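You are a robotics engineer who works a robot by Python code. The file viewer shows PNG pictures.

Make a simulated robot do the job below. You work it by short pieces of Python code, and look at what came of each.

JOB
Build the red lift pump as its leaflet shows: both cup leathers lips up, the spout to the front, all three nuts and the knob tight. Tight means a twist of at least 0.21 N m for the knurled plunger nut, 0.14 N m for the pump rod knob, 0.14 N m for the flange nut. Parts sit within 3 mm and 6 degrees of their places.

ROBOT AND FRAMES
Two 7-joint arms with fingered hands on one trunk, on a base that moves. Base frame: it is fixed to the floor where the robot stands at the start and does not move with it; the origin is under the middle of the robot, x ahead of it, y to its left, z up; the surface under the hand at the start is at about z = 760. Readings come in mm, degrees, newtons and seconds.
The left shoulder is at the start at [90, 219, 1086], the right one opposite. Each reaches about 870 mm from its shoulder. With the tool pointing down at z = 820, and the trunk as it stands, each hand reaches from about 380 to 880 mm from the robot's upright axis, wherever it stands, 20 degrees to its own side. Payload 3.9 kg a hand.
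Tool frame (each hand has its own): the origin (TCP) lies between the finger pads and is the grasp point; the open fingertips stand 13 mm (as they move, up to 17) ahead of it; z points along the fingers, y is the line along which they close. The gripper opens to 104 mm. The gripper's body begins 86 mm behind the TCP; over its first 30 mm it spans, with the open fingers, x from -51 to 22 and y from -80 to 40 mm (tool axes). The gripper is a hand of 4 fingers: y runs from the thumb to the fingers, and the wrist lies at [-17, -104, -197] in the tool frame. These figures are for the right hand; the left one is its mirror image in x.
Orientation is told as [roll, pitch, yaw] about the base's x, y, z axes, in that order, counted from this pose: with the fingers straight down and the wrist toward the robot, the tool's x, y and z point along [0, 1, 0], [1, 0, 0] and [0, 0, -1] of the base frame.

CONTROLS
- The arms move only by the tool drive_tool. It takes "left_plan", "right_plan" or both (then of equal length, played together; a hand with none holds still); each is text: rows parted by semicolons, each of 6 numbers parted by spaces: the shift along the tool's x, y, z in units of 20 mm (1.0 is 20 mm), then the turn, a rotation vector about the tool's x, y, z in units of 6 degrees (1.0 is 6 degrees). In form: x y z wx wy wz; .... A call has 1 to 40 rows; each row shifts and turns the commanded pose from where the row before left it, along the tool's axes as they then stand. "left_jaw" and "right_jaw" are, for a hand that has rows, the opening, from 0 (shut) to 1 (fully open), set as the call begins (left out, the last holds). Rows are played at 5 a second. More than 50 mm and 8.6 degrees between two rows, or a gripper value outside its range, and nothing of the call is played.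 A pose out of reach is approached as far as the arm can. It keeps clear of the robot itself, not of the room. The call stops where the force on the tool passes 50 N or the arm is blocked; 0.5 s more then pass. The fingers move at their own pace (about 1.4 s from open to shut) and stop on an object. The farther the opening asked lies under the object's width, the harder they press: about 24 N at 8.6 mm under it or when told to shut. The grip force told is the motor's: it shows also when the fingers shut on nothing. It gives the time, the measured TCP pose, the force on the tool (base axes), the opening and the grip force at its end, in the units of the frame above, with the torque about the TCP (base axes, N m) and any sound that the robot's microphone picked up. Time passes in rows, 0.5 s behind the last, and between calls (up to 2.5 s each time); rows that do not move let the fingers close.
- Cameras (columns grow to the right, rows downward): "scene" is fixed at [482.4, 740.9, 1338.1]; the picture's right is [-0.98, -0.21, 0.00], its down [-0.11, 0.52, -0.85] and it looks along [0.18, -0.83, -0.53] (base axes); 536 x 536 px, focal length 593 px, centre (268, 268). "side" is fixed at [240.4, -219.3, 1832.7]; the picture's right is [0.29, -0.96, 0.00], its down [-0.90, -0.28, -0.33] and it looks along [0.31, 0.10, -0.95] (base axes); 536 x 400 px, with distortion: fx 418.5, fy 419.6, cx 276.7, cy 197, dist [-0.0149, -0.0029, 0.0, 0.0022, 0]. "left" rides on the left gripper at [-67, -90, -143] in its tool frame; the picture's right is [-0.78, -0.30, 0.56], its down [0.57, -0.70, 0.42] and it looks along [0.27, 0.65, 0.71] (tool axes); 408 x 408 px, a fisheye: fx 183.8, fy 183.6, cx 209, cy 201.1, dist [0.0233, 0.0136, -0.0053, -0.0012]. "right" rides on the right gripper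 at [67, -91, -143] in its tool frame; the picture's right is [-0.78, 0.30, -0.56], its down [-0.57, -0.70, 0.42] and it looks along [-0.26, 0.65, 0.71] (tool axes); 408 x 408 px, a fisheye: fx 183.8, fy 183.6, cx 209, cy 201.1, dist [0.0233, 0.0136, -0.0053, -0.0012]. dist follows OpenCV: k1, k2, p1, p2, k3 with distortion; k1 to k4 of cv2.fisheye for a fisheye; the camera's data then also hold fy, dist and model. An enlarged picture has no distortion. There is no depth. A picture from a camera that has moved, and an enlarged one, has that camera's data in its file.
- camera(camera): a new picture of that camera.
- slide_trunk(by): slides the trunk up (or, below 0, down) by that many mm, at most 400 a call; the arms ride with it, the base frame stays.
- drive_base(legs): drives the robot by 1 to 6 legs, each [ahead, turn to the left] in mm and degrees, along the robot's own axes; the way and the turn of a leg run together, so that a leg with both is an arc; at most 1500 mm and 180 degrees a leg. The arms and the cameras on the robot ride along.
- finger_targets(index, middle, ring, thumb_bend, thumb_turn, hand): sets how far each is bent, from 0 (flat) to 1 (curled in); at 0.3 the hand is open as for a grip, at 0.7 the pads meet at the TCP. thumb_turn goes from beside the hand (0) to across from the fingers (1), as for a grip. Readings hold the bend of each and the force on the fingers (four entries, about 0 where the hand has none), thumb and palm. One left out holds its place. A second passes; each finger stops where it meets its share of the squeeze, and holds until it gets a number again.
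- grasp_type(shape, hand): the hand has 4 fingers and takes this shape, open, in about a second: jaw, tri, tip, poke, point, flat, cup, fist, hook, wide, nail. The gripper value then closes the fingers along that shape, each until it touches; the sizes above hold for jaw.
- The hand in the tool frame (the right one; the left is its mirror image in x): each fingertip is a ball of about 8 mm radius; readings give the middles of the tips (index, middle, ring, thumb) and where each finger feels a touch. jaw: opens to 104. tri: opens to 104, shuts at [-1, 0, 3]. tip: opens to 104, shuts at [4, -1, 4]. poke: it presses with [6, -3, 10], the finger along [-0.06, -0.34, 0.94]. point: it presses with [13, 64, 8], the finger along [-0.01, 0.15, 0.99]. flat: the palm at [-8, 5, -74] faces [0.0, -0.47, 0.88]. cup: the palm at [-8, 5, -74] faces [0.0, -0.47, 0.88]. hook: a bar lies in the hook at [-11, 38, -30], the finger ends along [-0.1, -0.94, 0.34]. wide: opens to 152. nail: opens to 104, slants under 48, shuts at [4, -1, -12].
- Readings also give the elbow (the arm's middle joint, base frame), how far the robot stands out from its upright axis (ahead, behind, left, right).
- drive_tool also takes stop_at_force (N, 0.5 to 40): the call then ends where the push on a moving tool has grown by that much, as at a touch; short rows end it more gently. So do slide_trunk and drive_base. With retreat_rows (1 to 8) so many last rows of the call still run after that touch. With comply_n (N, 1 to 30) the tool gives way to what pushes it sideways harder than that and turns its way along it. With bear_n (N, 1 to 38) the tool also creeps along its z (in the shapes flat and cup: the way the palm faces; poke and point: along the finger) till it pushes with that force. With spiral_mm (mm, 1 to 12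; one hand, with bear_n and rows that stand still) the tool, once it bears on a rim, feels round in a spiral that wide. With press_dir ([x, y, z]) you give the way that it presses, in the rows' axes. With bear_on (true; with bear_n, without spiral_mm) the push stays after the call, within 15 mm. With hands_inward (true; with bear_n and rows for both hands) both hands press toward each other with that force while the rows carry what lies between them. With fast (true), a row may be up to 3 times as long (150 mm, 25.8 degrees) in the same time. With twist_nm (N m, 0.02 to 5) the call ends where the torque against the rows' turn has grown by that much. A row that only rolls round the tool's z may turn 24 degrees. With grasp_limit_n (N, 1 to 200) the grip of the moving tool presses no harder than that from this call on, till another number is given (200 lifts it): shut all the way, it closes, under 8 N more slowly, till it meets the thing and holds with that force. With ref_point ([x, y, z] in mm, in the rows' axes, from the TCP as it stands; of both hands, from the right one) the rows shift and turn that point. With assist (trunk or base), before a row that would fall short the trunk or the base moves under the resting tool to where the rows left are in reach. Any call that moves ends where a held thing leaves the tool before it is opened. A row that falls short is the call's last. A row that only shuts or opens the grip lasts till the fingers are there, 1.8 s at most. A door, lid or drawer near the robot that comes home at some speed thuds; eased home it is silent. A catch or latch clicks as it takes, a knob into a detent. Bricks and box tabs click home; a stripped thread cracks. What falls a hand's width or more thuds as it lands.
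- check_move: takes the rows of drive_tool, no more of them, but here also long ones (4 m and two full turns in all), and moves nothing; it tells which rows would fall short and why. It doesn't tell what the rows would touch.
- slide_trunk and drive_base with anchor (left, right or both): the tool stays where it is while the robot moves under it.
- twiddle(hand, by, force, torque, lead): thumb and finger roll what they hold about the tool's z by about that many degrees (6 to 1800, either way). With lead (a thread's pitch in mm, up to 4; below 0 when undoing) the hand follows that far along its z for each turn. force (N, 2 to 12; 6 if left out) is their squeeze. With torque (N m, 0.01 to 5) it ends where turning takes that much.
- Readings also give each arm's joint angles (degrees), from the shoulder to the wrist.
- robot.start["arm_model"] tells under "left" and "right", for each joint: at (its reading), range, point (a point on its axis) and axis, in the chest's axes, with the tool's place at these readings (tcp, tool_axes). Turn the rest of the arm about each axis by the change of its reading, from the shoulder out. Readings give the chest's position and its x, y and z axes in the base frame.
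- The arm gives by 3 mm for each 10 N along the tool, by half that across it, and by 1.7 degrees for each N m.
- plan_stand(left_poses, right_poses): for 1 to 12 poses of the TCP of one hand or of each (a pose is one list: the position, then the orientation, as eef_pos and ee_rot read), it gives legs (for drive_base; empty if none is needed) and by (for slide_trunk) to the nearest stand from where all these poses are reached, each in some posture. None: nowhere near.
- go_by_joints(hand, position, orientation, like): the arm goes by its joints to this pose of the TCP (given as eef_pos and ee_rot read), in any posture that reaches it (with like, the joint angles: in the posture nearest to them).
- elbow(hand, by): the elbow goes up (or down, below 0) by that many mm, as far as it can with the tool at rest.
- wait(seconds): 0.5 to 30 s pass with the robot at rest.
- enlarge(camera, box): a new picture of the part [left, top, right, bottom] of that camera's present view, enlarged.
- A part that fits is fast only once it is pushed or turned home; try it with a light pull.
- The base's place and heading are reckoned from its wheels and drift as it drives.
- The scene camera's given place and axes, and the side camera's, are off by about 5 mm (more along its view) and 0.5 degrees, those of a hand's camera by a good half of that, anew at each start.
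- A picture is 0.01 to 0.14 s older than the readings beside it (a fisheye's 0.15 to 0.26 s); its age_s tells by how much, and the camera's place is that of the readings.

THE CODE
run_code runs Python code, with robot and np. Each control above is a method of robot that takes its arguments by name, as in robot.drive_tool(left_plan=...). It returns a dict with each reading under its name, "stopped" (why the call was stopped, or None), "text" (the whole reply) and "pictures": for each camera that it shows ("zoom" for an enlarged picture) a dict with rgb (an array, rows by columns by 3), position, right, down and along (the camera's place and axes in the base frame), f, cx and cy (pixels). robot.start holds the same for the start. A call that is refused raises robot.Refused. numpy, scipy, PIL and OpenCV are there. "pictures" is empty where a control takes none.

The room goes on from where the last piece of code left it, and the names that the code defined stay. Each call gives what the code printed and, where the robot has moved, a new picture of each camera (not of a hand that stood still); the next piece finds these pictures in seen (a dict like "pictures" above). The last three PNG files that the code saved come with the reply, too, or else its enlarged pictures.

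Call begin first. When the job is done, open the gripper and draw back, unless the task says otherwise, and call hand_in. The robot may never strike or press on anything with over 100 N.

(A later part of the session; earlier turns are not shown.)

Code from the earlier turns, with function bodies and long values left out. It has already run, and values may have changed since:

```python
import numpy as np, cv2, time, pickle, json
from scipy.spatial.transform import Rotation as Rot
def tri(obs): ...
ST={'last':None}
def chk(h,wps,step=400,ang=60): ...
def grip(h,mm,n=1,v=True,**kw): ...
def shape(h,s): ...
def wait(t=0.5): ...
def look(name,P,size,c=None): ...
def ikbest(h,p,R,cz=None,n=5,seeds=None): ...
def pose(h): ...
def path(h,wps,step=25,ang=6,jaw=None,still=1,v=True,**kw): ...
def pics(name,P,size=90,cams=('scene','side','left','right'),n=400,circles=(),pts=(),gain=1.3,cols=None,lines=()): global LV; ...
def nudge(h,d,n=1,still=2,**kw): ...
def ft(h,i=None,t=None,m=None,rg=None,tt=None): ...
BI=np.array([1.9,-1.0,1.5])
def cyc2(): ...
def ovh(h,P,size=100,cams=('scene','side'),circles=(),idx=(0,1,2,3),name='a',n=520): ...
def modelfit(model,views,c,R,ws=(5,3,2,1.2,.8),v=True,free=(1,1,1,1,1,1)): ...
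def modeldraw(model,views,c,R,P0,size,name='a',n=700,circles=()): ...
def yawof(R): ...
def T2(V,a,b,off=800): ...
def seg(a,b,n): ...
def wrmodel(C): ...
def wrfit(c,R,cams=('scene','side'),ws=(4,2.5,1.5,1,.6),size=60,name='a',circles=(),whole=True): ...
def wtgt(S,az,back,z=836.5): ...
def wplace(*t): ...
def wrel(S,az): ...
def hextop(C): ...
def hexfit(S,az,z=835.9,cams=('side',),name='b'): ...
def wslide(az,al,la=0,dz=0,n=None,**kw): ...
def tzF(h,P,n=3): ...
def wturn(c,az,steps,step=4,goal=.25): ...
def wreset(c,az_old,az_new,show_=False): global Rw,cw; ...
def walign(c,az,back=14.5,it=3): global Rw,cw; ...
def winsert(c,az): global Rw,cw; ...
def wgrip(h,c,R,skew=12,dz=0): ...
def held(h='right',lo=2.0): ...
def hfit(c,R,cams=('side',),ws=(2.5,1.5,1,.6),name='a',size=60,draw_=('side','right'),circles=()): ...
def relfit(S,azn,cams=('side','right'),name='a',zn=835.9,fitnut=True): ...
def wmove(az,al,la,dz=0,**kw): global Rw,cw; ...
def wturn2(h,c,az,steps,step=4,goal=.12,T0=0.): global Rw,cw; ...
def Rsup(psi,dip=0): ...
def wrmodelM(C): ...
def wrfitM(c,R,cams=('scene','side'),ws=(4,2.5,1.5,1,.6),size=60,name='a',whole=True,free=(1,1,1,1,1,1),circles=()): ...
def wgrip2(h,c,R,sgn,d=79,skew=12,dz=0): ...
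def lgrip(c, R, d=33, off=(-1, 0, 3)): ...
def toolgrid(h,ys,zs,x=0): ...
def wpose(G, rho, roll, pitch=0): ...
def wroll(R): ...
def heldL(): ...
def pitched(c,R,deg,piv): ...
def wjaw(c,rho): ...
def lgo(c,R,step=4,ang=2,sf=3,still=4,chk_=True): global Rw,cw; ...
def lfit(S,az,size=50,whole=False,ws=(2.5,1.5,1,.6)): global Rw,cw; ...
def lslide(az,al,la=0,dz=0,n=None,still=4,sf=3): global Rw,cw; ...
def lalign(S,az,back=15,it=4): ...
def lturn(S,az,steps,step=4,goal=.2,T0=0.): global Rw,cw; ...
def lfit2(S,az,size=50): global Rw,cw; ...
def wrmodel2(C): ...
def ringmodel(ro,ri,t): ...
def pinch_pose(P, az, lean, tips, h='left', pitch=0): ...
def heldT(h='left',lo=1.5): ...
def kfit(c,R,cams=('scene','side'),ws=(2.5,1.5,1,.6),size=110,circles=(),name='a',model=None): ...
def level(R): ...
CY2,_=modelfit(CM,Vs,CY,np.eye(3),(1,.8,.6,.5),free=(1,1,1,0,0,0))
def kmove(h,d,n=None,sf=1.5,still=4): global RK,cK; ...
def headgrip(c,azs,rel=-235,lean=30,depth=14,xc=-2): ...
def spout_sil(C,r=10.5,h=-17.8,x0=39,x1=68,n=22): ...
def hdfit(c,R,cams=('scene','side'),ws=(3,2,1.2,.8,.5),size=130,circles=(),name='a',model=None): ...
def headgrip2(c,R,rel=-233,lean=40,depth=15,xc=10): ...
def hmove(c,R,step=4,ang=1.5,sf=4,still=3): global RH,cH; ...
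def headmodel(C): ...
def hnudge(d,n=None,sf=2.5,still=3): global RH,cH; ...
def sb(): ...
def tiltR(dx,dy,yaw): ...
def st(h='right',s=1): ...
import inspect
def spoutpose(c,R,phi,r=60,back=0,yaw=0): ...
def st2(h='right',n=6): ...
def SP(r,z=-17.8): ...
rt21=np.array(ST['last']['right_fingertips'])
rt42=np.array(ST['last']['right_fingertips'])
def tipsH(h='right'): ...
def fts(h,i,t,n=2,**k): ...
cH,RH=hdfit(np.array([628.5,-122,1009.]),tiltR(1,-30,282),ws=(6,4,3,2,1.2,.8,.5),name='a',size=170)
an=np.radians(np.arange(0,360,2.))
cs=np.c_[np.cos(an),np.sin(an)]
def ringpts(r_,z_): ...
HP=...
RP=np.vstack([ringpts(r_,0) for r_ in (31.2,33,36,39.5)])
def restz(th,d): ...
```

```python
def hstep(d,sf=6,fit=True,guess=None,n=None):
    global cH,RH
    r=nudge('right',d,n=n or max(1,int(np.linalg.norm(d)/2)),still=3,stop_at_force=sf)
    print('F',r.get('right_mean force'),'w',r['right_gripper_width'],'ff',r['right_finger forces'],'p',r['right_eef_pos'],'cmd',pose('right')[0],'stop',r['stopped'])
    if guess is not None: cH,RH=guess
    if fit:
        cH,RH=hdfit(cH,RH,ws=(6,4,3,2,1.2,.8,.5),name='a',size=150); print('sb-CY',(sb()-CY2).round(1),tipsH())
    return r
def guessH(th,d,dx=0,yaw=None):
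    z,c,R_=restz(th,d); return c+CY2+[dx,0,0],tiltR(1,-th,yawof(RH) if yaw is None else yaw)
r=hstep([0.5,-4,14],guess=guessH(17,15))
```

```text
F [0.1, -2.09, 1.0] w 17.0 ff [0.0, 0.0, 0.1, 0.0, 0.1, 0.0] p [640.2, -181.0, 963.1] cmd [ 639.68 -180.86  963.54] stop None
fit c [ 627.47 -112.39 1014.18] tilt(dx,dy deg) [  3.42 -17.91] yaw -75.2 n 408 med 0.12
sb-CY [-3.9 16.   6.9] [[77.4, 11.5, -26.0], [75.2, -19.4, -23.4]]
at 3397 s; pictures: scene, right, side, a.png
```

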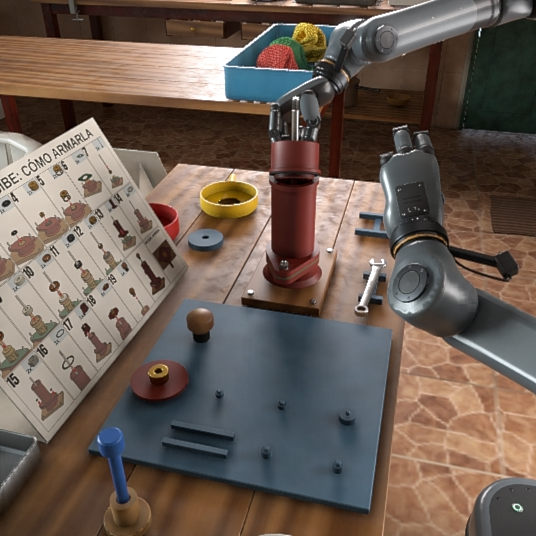

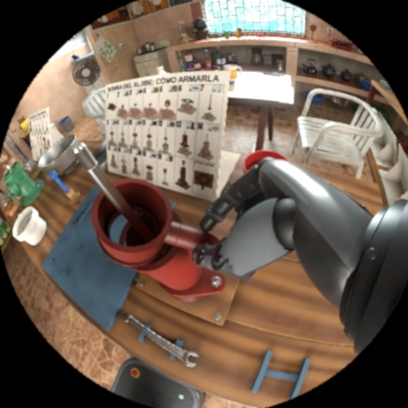

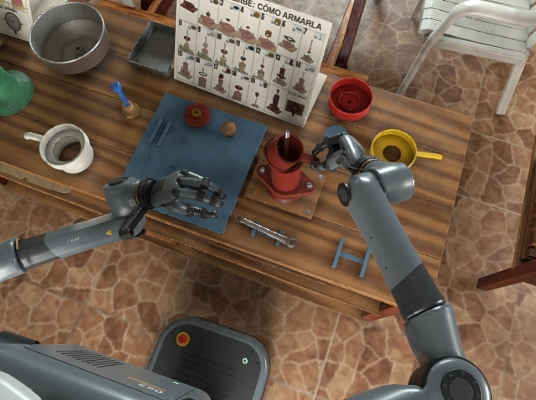

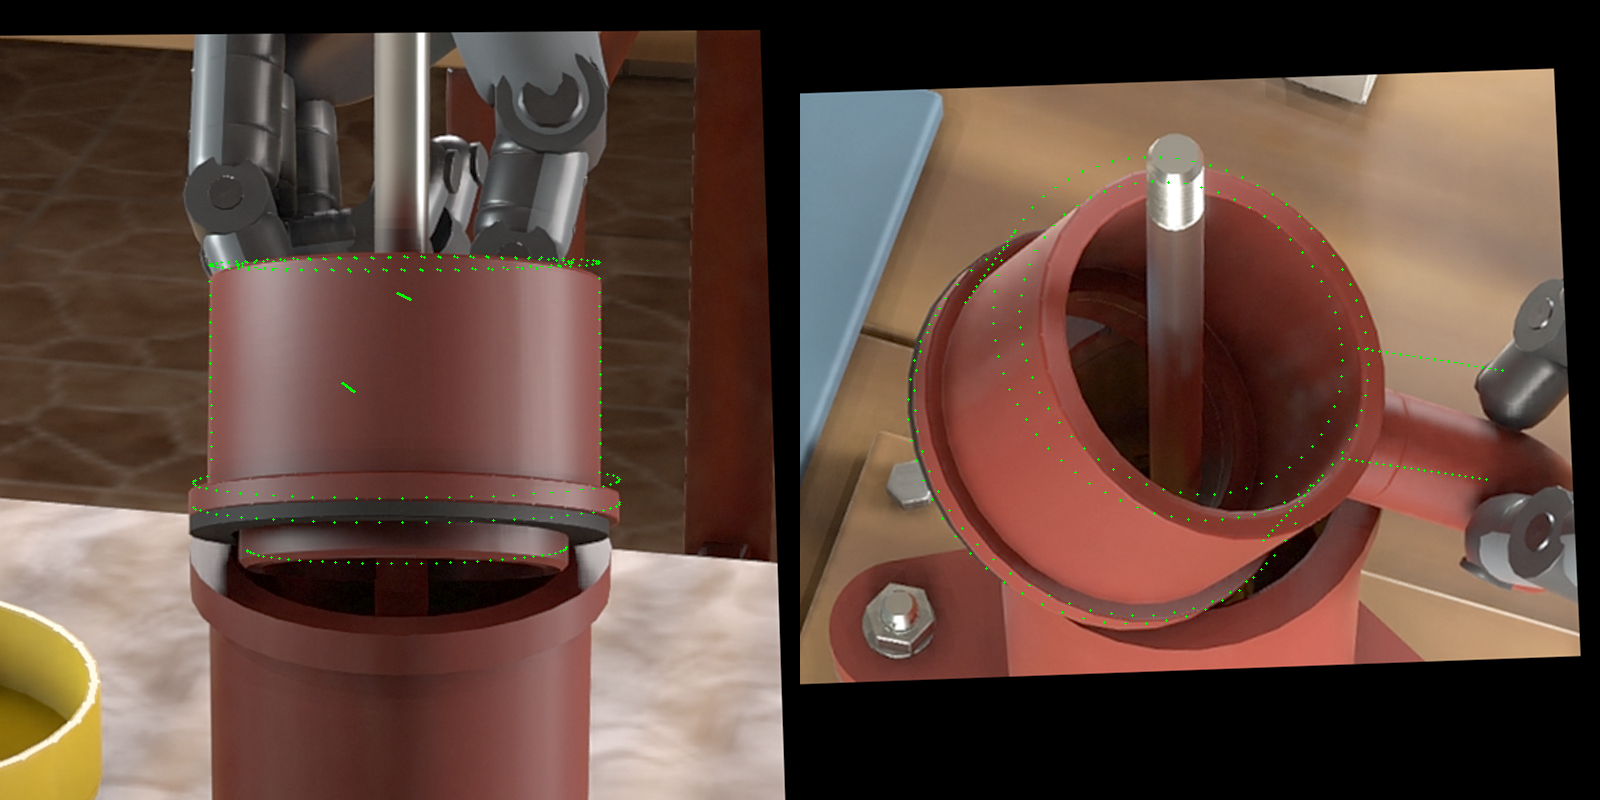

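```python
fts('right',0.52,0.52,n=0)
cH,RH=hdfit(np.array([628.9,-119,1008.6]),tiltR(4.3,-28,280.5),ws=(4,3,2,1.2,.8,.5),name='a',size=170); print(sb(),tipsH())
Qh=np.array([68,0,-33.]); Q=cH+RH@Qh; print(Q, np.hypot(*(Q-CY2)[:2]))
pC,AC=pinch_pose(Q,yawof(RH)+90,38,rt21,'right')
for T_ in (rt42,rt21): print([(RH.T@(pC+BI+AC@t-cH)).round(1).tolist() for t in T_],[np.hypot(*(pC+BI+AC@t-CY2)[:2]).round(1) for t in T_])
```

```text
ft 0.52 0.52 tips [[9.9, 23.9, 5.0], [-0.1, -33.2, 3.7]] gap 58.0 bend [0.57, 0.93, 0.95, 0.53, 1.0] w 42.5 ff [0.1, 0.1, 0.1, 0.1, 0.1, 0.1] F [-1.1, -0.2, 0.1]
fit c [ 628.66 -118.3  1008.67] tilt(dx,dy deg) [  4.29 -27.32] yaw -79.55 n 523 med 0.09
[624.7  -93.13 962.43] [[71.7, 26.3, -11.4], [70.9, -31.6, -8.1]]
[ 636.99 -161.14  946.96] 50.04853567323536
[[70.0, 28.5, -34.1], [90.1, -5.6, 13.0], [108.2, -13.5, 18.8], [65.5, -29.0, -32.3]] [np.float64(58.7), np.float64(91.8), np.float64(111.1), np.float64(56.2)]
[[68.0, 18.6, -33.2], [90.1, -5.6, 13.0], [108.2, -13.5, 18.8], [68.0, -18.6, -32.8]] [np.float64(53.3), np.float64(91.8), np.float64(111.1), np.float64(53.5)]
at 3401 s; pictures: scene, right, side, a.png
```

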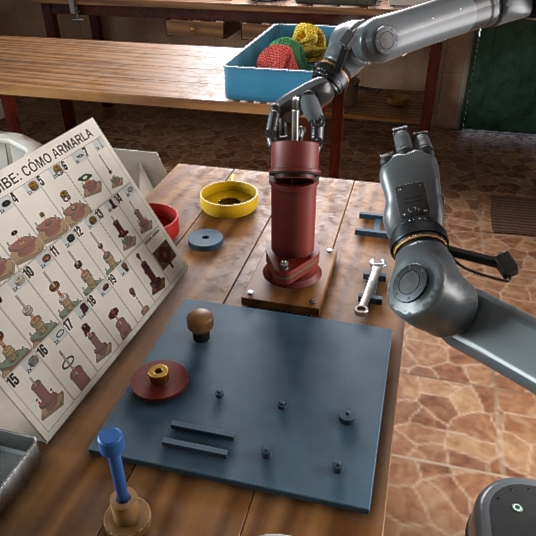

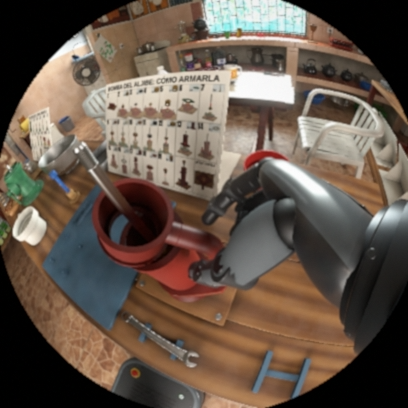

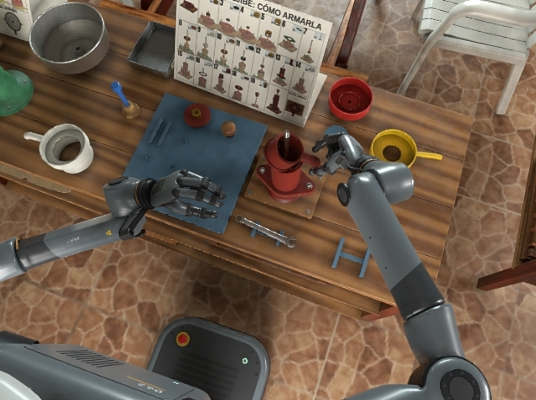

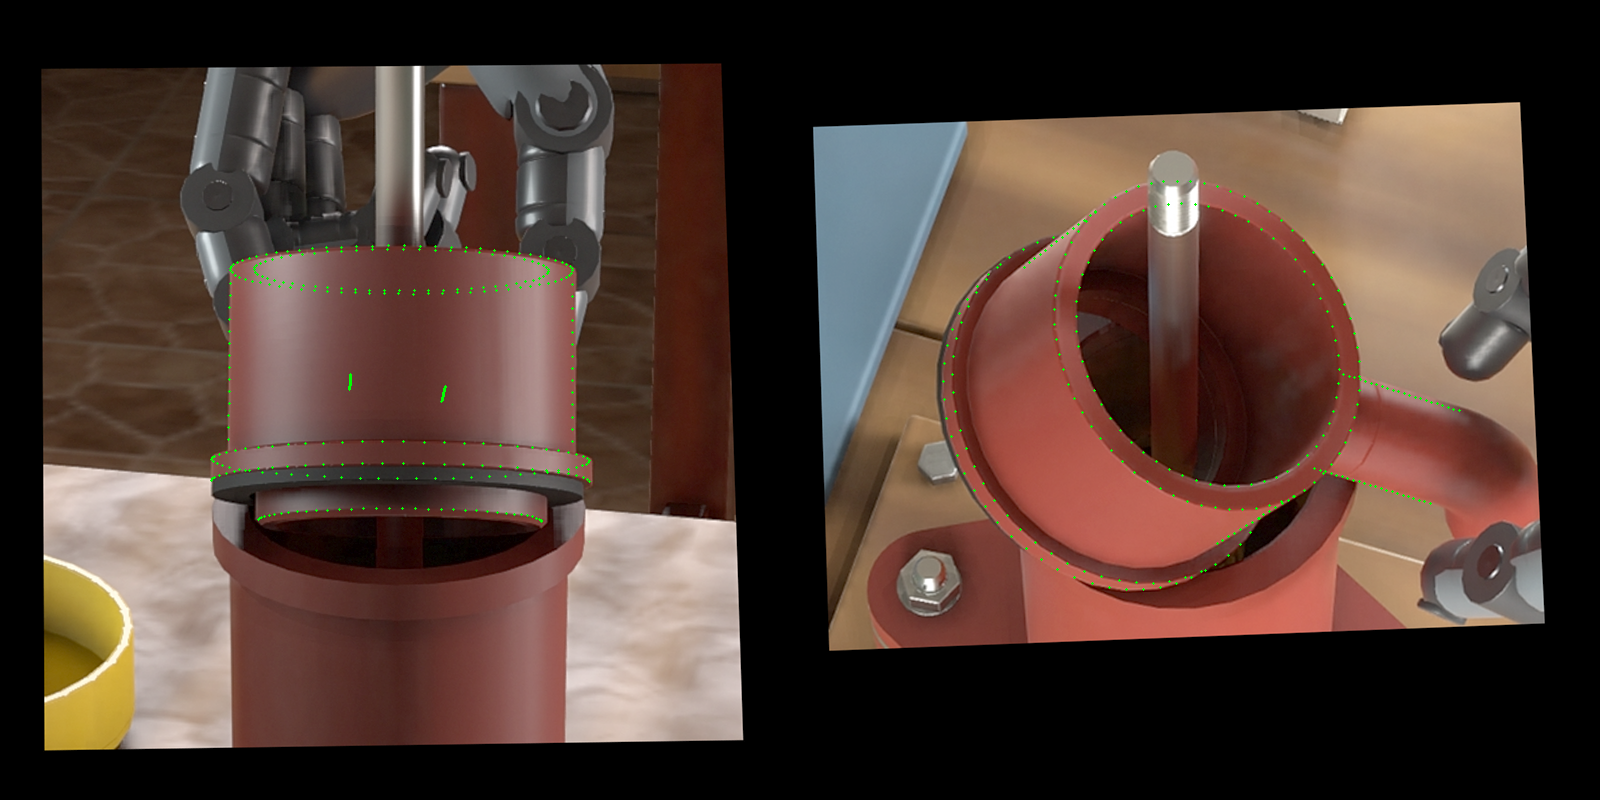

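```python
r=wait(0.5); print(r['right_fingertips'],r['right_bend'])
w_=[(pC,AC)]; t_=chk('right',w_); assert 'every row' in t_
r=path('right',w_,step=4,still=3,stop_at_force=2.5); print(tipsH())
fts('right',0.62,0.62,n=0); print(tipsH())
fts('right',0.68,0.68,n=2); print(tipsH())
ovh('right',SP(60),size=110,cams=('side','right','left'),idx=(0,3),n=600,circles=[(SP(69),10.5,RH[:,0])],name='b')
```

```text
[[9.1, 29.5, 4.0], [-10.8, -4.3, -46.0], [-30.2, -7.0, -54.3], [-0.1, -33.2, 3.7]] [0.54, 0.93, 0.95, 0.53, 1.0]
r t=3404.1 p=[635.9, -165.2, 944.9] rpy=[37.4, 7.5, -0.2] F=[0.2, -0.2, 0.4] T=[-0.02, 0.01, 0.02] w=49.0 g=0.1 ff=[0.1, 0.0, 0.0, 0.0, 0.1, 0.0] j4:41
[[69.3, 33.1, -33.9], [63.4, -32.6, -32.0]]
ft 0.62 0.62 tips [[7.7, 19.2, 5.0], [2.4, -20.2, 3.2]] gap 39.8 bend [0.62, 0.93, 0.95, 0.62, 1.0] w 24.1 ff [0.0, 0.1, 0.0, 0.1, 0.1, 0.0] F [-0.1, 0.0, -0.8]
[[68.8, 20.2, -35.1], [65.3, -19.3, -32.6]]
ft 0.68 0.68 tips [[7.8, 12.2, 4.0], [3.0, -11.9, 4.0]] gap 24.6 bend [0.66, 0.93, 0.95, 0.68, 1.0] w 11.2 ff [0.0, 0.1, 0.1, 0.0, 0.0, 0.1] F [-0.2, 0.0, -2.1]
F [-0.19, 0.42, -1.29] [-0.3, 0.1, -1.1] T [0.01, -0.05, -0.01] w 11.1 ff [0.0, 0.0, 0.0, 0.1, 0.1, 0.1] p [636.0, -165.2, 944.5]
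F [-0.47, 0.06, -1.48] [-0.3, -0.2, -1.8] T [-0.04, 0.0, 0.05] w 11.3 ff [0.1, 0.0, 0.0, 0.1, 0.0, 0.0] p [636.0, -165.3, 944.5]
[[67.3, 13.4, -33.8], [66.2, -12.8, -34.0]]
at 3408 s; pictures: scene, right, side, b.png
```

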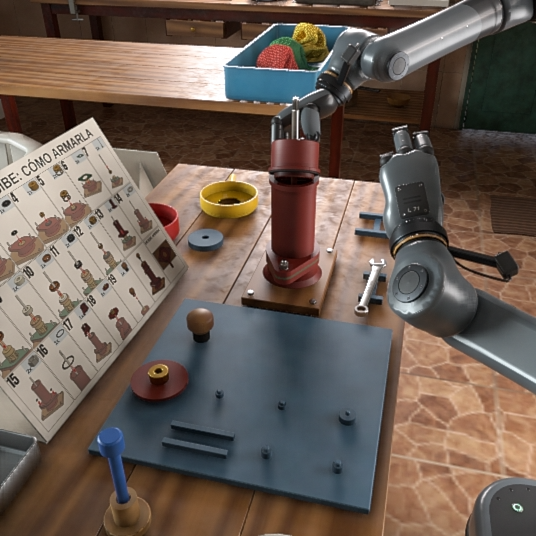

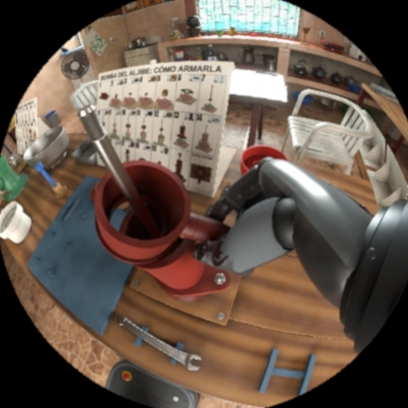

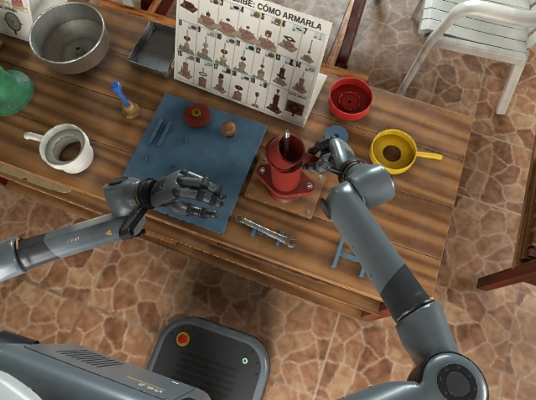

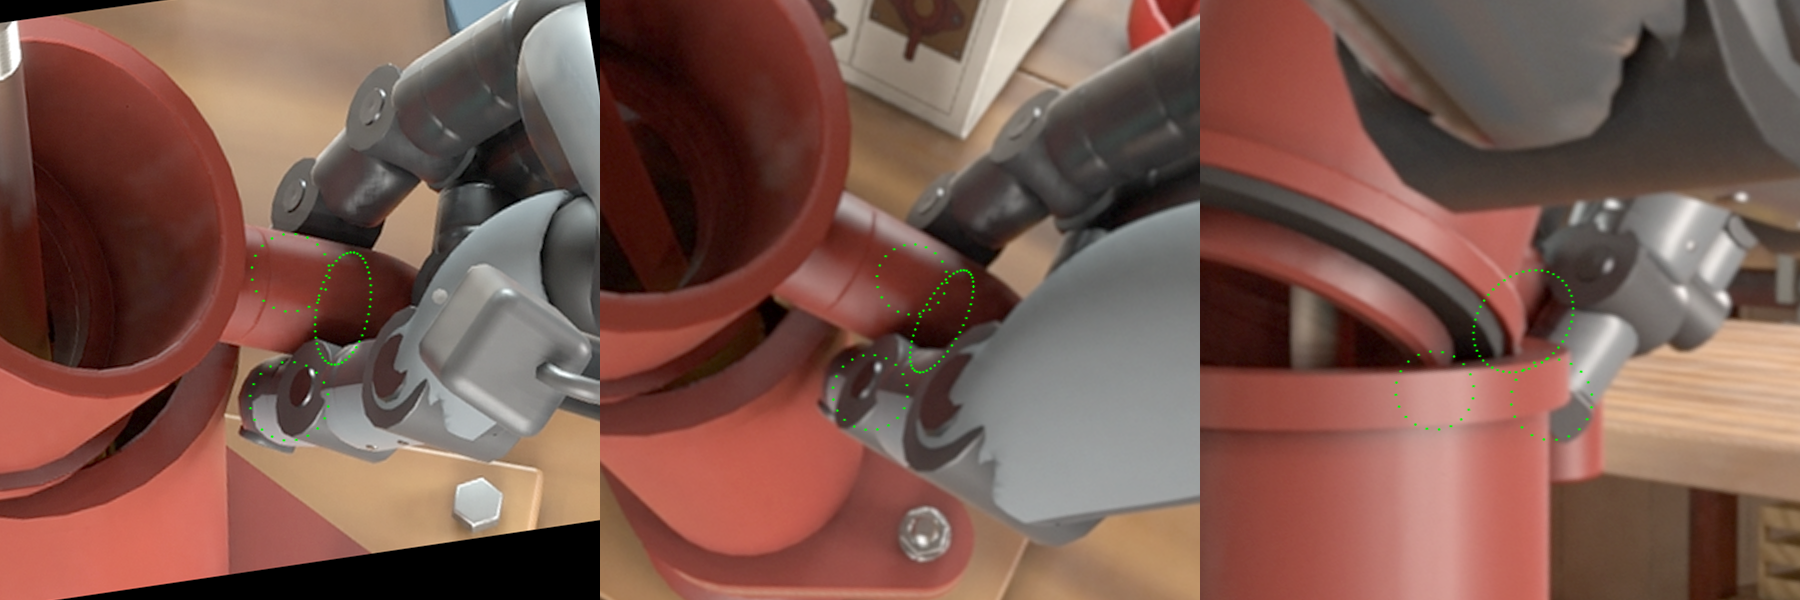

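```python
fts('right',0.73,0.72,n=1)
r=hstep([0.3,-3,10],guess=guessH(20,16,dx=-2))
```

```text
ft 0.73 0.72 tips [[8.1, 9.2, 4.1], [3.5, -8.9, 3.2]] gap 18.7 bend [0.7, 0.93, 0.95, 0.7, 1.0] w 3.7 ff [0.0, 0.0, 0.1, 0.0, 0.0, 0.0] F [-2.1, -0.5, 0.3]
F [-1.71, 0.23, -0.72] [-1.3, 1.4, -1.9] T [0.03, -0.02, 0.12] w 4.6 ff [0.0, 0.0, 0.1, 0.0, 0.0, 0.0] p [635.8, -165.0, 945.5]
  >> stopped in row 8 (right hand): the held thing left the tool; the commanded pose is now the measured one
F [-0.71, 0.16, -2.3] w 4.5 ff [0.3, 0.0, 0.0, 0.1, 1.6, 0.0] p [635.8, -168.8, 953.3] cmd [ 635.8 -168.8  953.3] stop stopped in row 8 (right hand): the held thing left the tool; the commanded pose is now the measured one
fit c [ 628.29 -113.61 1009.07] tilt(dx,dy deg) [  2.1  -20.21] yaw -79.35 n 542 med 0.09
sb-CY [-1.8 16.9  2.4] [[66.1, 9.0, -33.2], [66.3, -9.9, -31.9]]
at 3414 s; pictures: scene, right, side, a.png
```

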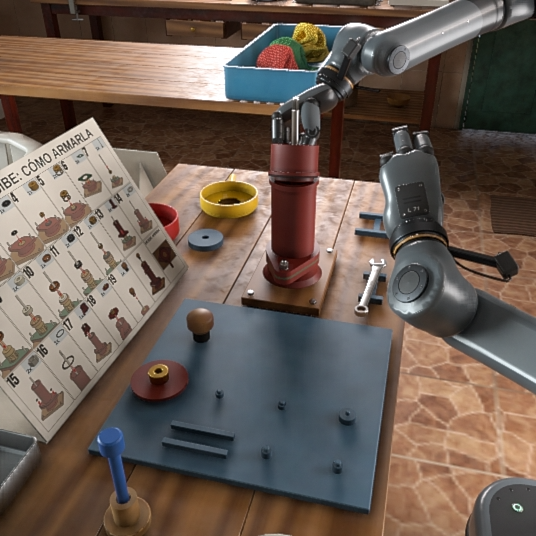

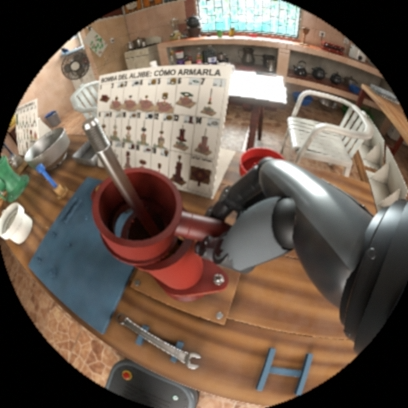

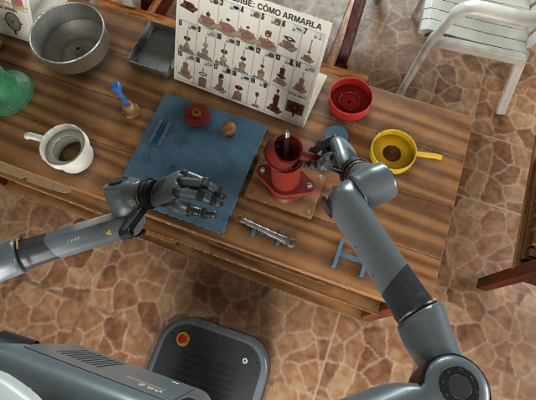

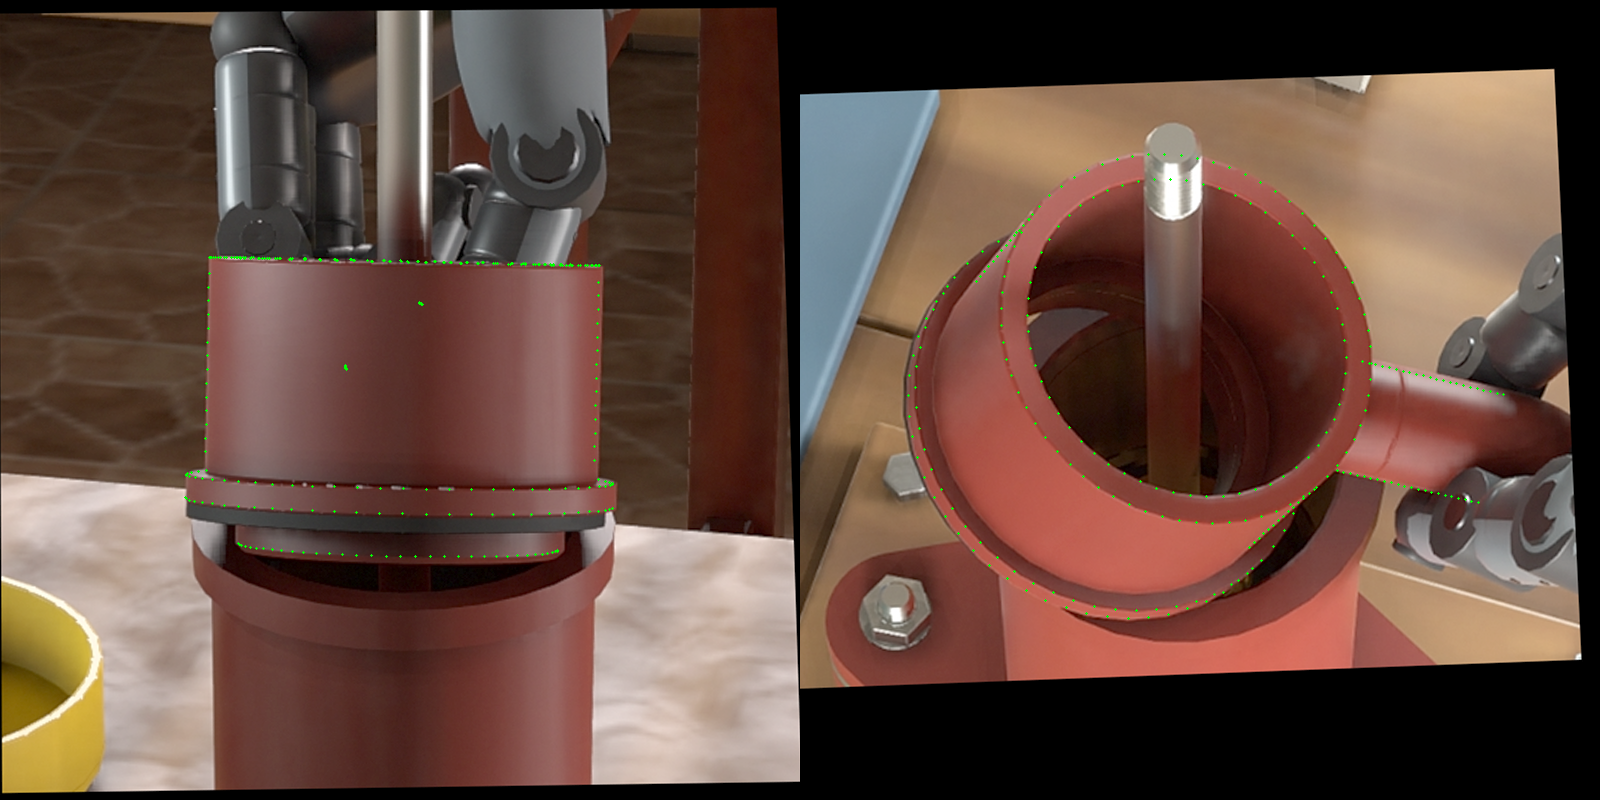

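```python
def crad(th,d,Qh=np.array([66.2,-0.4,-32.5])):
    z,c,R_=restz(th,d); R_=tiltR(0,-th,yawof(RH)); c=CY2+[0,d,z-0.7]-R_@[0,0,-52.8]; return c+R_@Qh,c,R_
now=cH+RH@[66.2,-0.4,-32.5]
for th,d in ((20,17),(16,14),(12,11),(9,7),(6,3),(4,0.5),(0,0)): print(th,d,(crad(th,d)[0]-now).round(1))
q,c_,R_=crad(12,11)
r=hstep(q-now,guess=(c_,R_))
```

```text
20 17 [1.9 0.1 1.4]
16 14 [ 1.9 -3.   5.1]
12 11 [ 1.9 -5.7  8.9]
9 7 [ 1.9 -9.3 12.2]
6 3 [  1.9 -12.7  13.6]
4 0.5 [  1.9 -14.7  14.6]
0 0 [  1.9 -13.9  16.5]
F [-0.47, 0.11, -2.75] w 4.8 ff [0.5, 0.1, 0.0, 0.0, 1.6, 0.0] p [637.4, -173.9, 963.0] cmd [ 637.54 -174.21  962.61] stop None
fit c [ 627.75 -111.19 1009.29] tilt(dx,dy deg) [ -0.57 -12.7 ] yaw -78.07 n 542 med 0.13
sb-CY [ 0.1 12.4  0.5] [[66.9, 7.7, -31.9], [66.7, -11.2, -30.2]]
at 3421 s; pictures: scene, right, side, a.png
```

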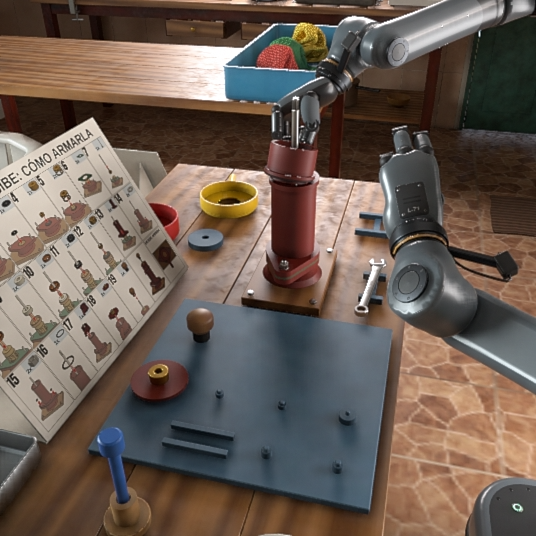

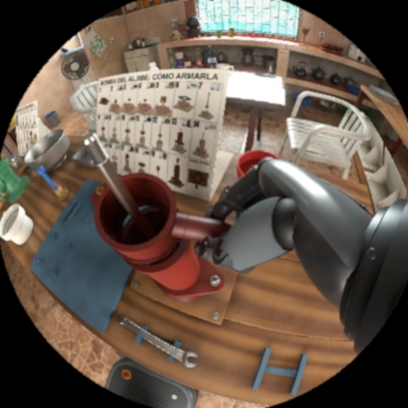

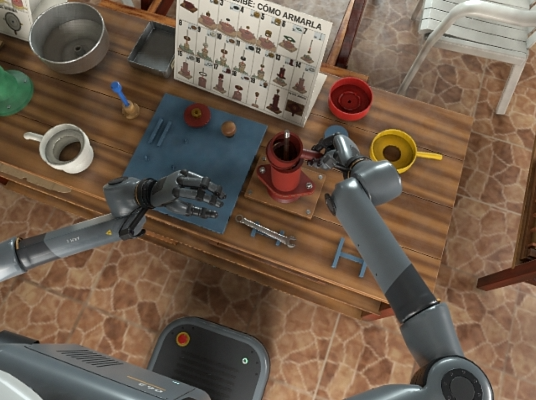

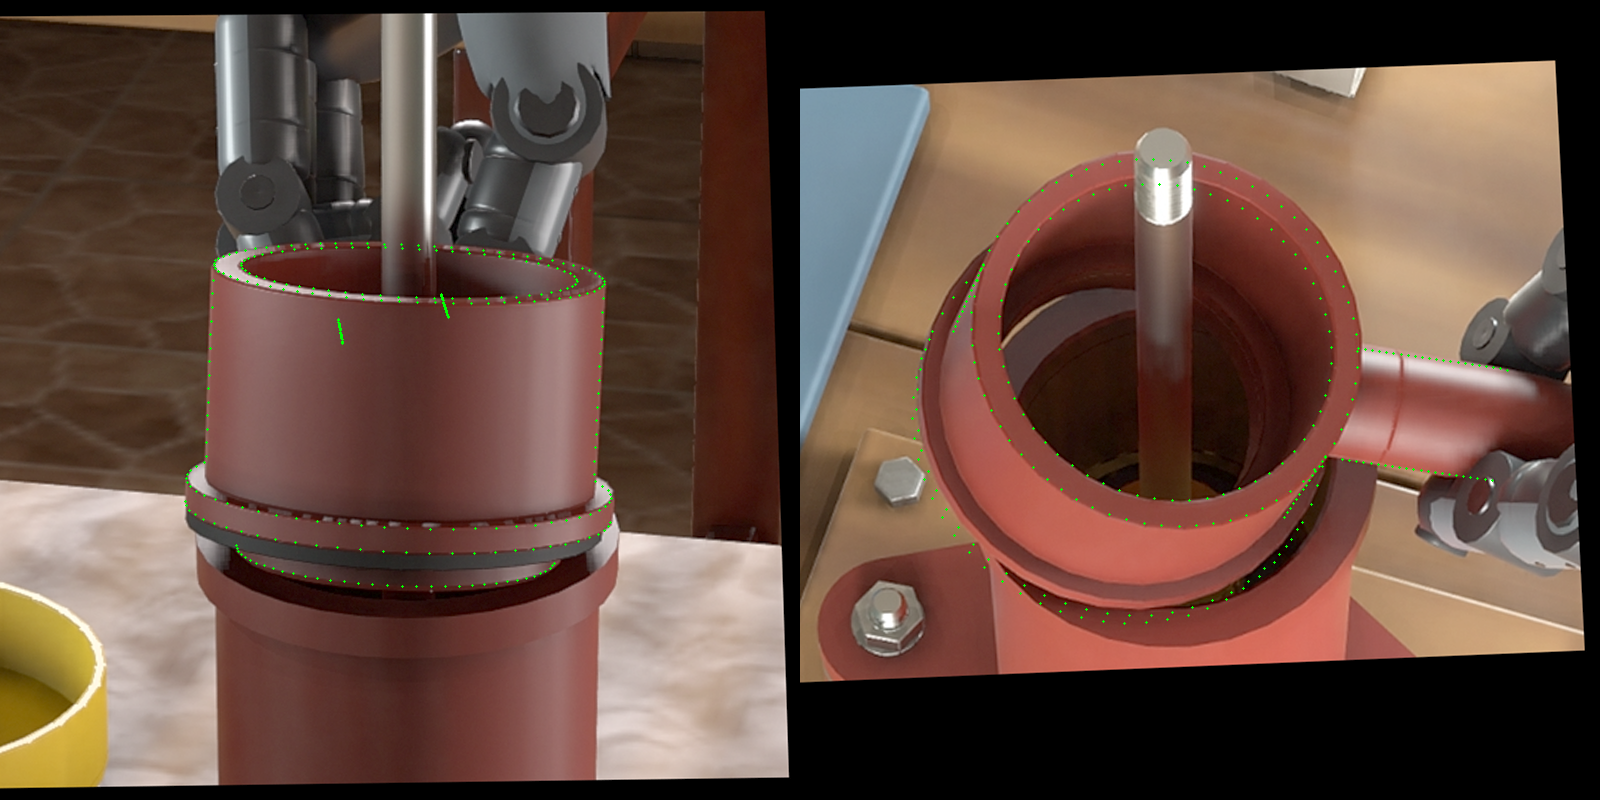

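```python
cH,RH=hdfit(cH+[0,0,0.5],tiltR(-4,-12,yawof(RH)),ws=(5,4,3,2,1.2,.8,.5),name='a',size=150); print('sb-CY',(sb()-CY2).round(1),tipsH())
pics('b',[628,-110,965],size=120,cams=('left','right'),n=700)
```

```text
fit c [ 628.48 -112.36 1008.4 ] tilt(dx,dy deg) [-12.13 -13.91] yaw -81.7 n 502 med 0.12
sb-CY [11.5 12.3  1.2] [[64.8, 4.6, -33.0], [65.8, -13.5, -27.6]]
at 3429 s; pictures: a.png, b.png
```

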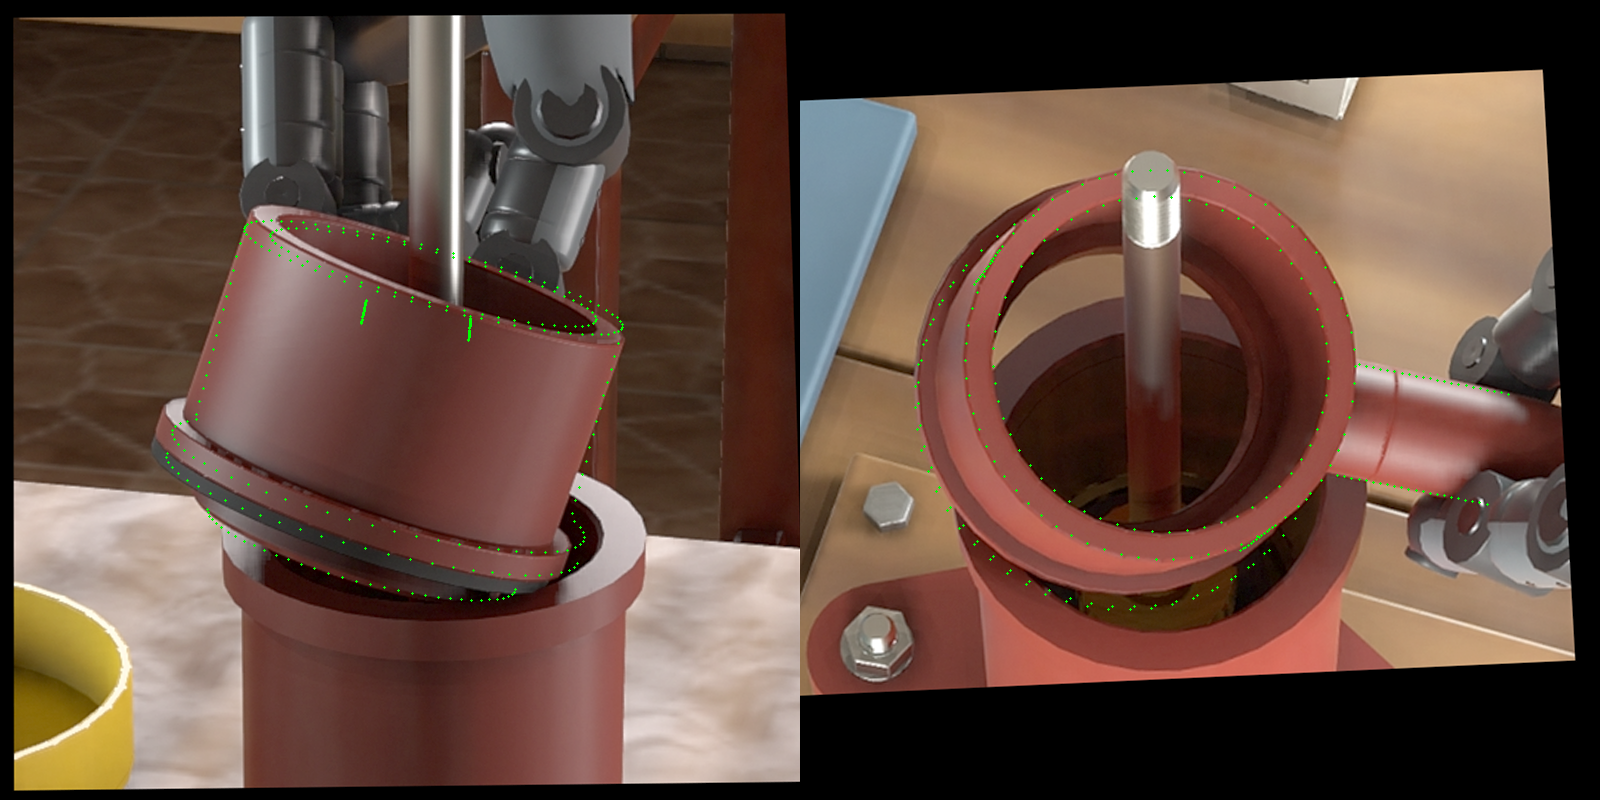

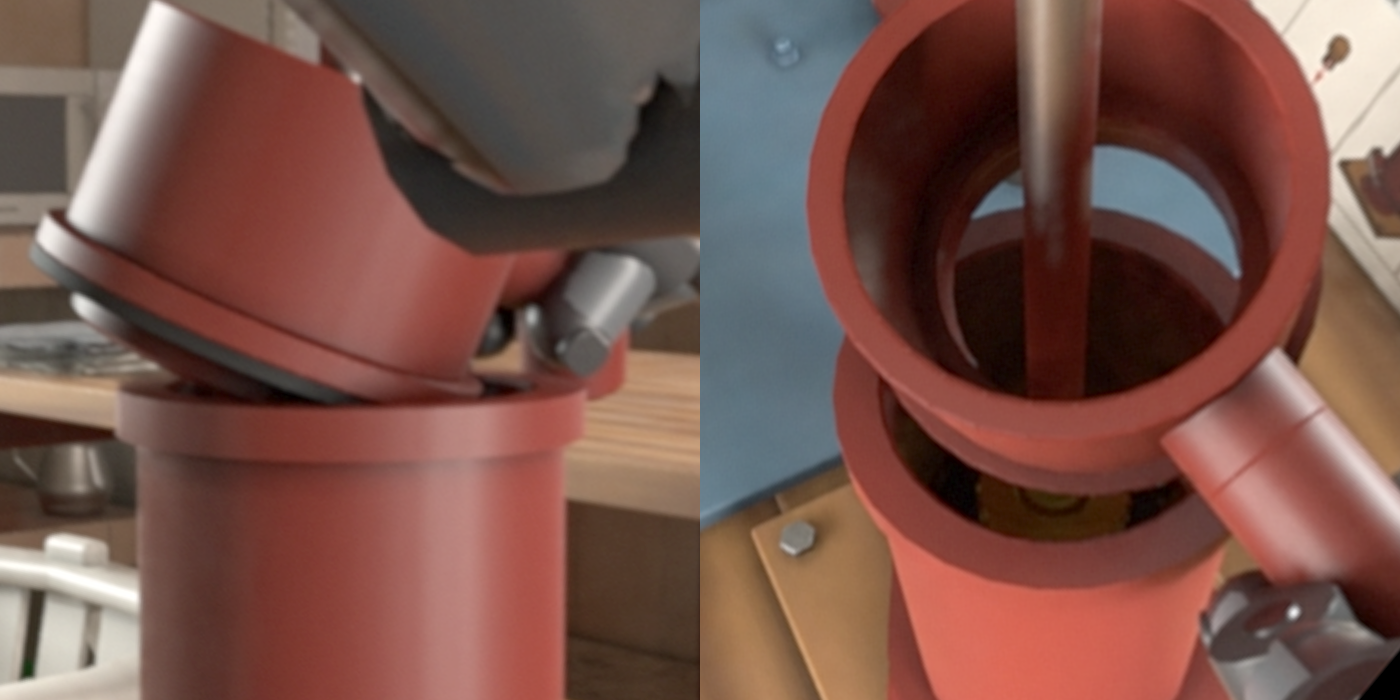

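```python
r=nudge('right',[-1.5,7,-15],n=4,still=3); print(r['stopped'],r.get('right_mean force'),r['right_finger forces'],r['right_eef_pos'])
def hdauto(gs,name='a',size=150):
    # try several starts on one pair of pictures, keep the best
    import io,contextlib,re
    Vs=[look(k,[630,-120,985],190) for k in ('scene','side')]; best=None
    for c,R in gs:
        b=io.StringIO()
        with contextlib.redirect_stdout(b): c,R=modelfit(headmodel,Vs,np.array(c,float),R,(6,4,3,2,1.2,.8,.5))
        m=re.search(r'n (\d+) med ([\d.]+)',b.getvalue()); sc=int(m.group(1))/(0.15+float(m.group(2)))
        if best is None or sc>best[0]: best=(sc,c,R,b.getvalue())
    _,c,R,s=best; print(s.strip(),'sb-CY',(c+R@[0,0,-52.8]-CY2).round(1)); modeldraw(headmodel,Vs,c,R,c+R@[12,0,-26],size,name=name,n=700); return c,R
cH,RH=hdauto([([628.3,-114,1008.6],tiltR(dx,dy,280)) for dx,dy in ((-18,-20),(-10,-23),(0,-25))]); print(tipsH())
```

```text
>> stopped in row 7 (right hand): the held thing left the tool; the commanded pose is now the measured one
stopped in row 7 (right hand): the held thing left the tool; the commanded pose is now the measured one [-0.47, -3.96, 0.33] [0.4, 0.2, 0.0, 0.0, 0.4, 0.0] [634.9, -165.5, 947.6]
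fit c [ 627.8  -113.35 1008.5 ] tilt(dx,dy deg) [-13.12 -22.32] yaw -83.71 n 504 med 0.1 sb-CY [11.7 19.1  4.1]
[[65.1, 3.1, -39.1], [67.2, -13.7, -33.2]]
at 3432 s; pictures: scene, right, side, a.png
```

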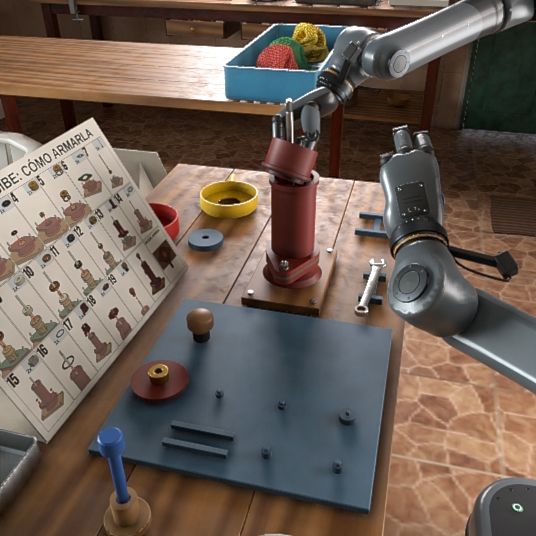

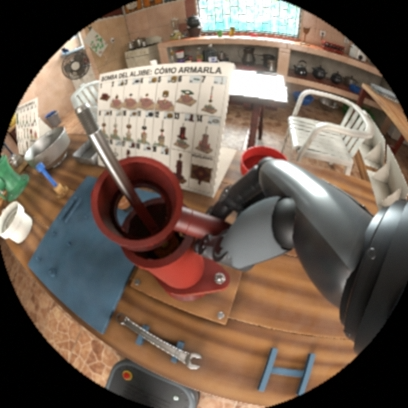

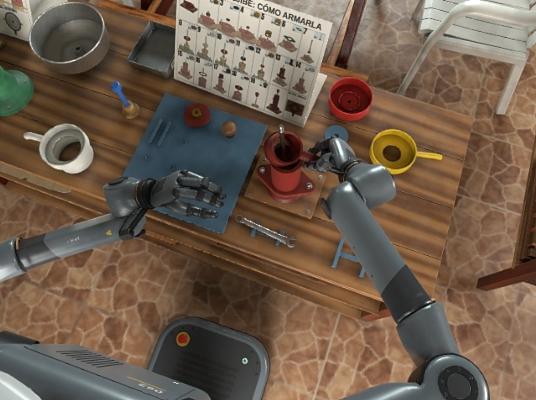

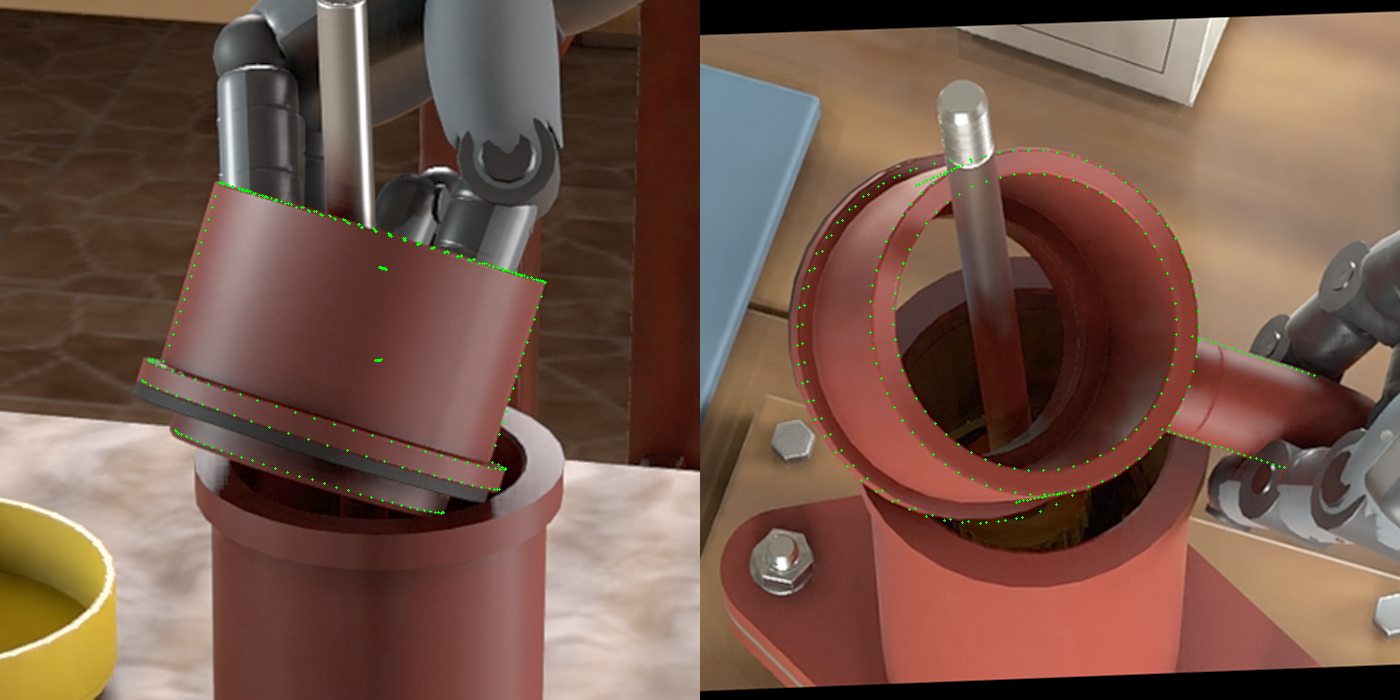

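```python
r=nudge('right',[0,-3,1],n=1,still=2); print(r['stopped'],r.get('right_mean force'))
shape('left','tip'); r=grip('left',52,n=2); lt52=np.array(ST['last']['left_fingertips']); print(np.linalg.norm(lt52[0]-lt52[3]))
for az in (0,10,-10):
  for ln in (40,50,60):
    p_,A_=pinch_pose([628.2,-112,1016],az,ln,lt52,'left')
    o=ikbest('left',p_,A_,seeds=[ST['last']['left_joint angles'],[60,60,-60,90,-40,40,-30]])
    print(az,ln,(p_+A_@[17,-104,-197]).round(0),[(round(m),np.round(q).astype(int).tolist(),np.round(el).astype(int).tolist()) for m,q,el in o[:2]])
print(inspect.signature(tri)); 
pics('a',[635,-100,1070],size=120,cams=('scene','side'),n=600,pts=[np.array([628.2,-111.8,1082.])])
```

```text
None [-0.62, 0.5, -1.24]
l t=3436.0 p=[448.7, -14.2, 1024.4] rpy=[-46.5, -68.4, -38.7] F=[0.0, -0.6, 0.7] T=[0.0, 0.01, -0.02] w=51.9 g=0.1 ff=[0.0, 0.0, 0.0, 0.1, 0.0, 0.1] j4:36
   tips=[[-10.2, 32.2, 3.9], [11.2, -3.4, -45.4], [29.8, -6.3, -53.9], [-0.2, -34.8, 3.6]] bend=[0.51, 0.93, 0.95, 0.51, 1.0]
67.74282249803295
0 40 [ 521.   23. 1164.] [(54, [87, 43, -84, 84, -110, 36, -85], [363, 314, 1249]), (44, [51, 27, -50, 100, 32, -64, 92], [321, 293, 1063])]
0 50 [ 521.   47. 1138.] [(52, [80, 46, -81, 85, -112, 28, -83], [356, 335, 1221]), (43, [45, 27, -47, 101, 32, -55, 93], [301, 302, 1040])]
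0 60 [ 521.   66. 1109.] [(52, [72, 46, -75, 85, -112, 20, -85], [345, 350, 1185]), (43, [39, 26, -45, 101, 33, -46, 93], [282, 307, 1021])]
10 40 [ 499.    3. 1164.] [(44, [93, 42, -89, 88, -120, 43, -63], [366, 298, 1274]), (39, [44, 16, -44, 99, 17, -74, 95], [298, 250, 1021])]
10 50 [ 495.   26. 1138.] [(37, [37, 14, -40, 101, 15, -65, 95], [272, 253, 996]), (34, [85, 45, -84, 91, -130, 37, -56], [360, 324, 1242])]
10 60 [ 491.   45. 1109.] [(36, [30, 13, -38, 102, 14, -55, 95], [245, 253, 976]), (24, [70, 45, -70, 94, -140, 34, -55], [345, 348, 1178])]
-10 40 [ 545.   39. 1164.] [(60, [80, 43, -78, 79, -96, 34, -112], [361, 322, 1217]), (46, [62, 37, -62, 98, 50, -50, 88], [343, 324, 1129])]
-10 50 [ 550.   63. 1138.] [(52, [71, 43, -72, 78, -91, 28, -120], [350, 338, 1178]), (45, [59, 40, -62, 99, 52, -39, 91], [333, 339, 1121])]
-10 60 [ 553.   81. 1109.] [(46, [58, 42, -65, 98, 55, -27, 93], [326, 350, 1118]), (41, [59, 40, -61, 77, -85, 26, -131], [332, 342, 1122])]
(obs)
at 3436 s; pictures: scene, left, side, a.png
```

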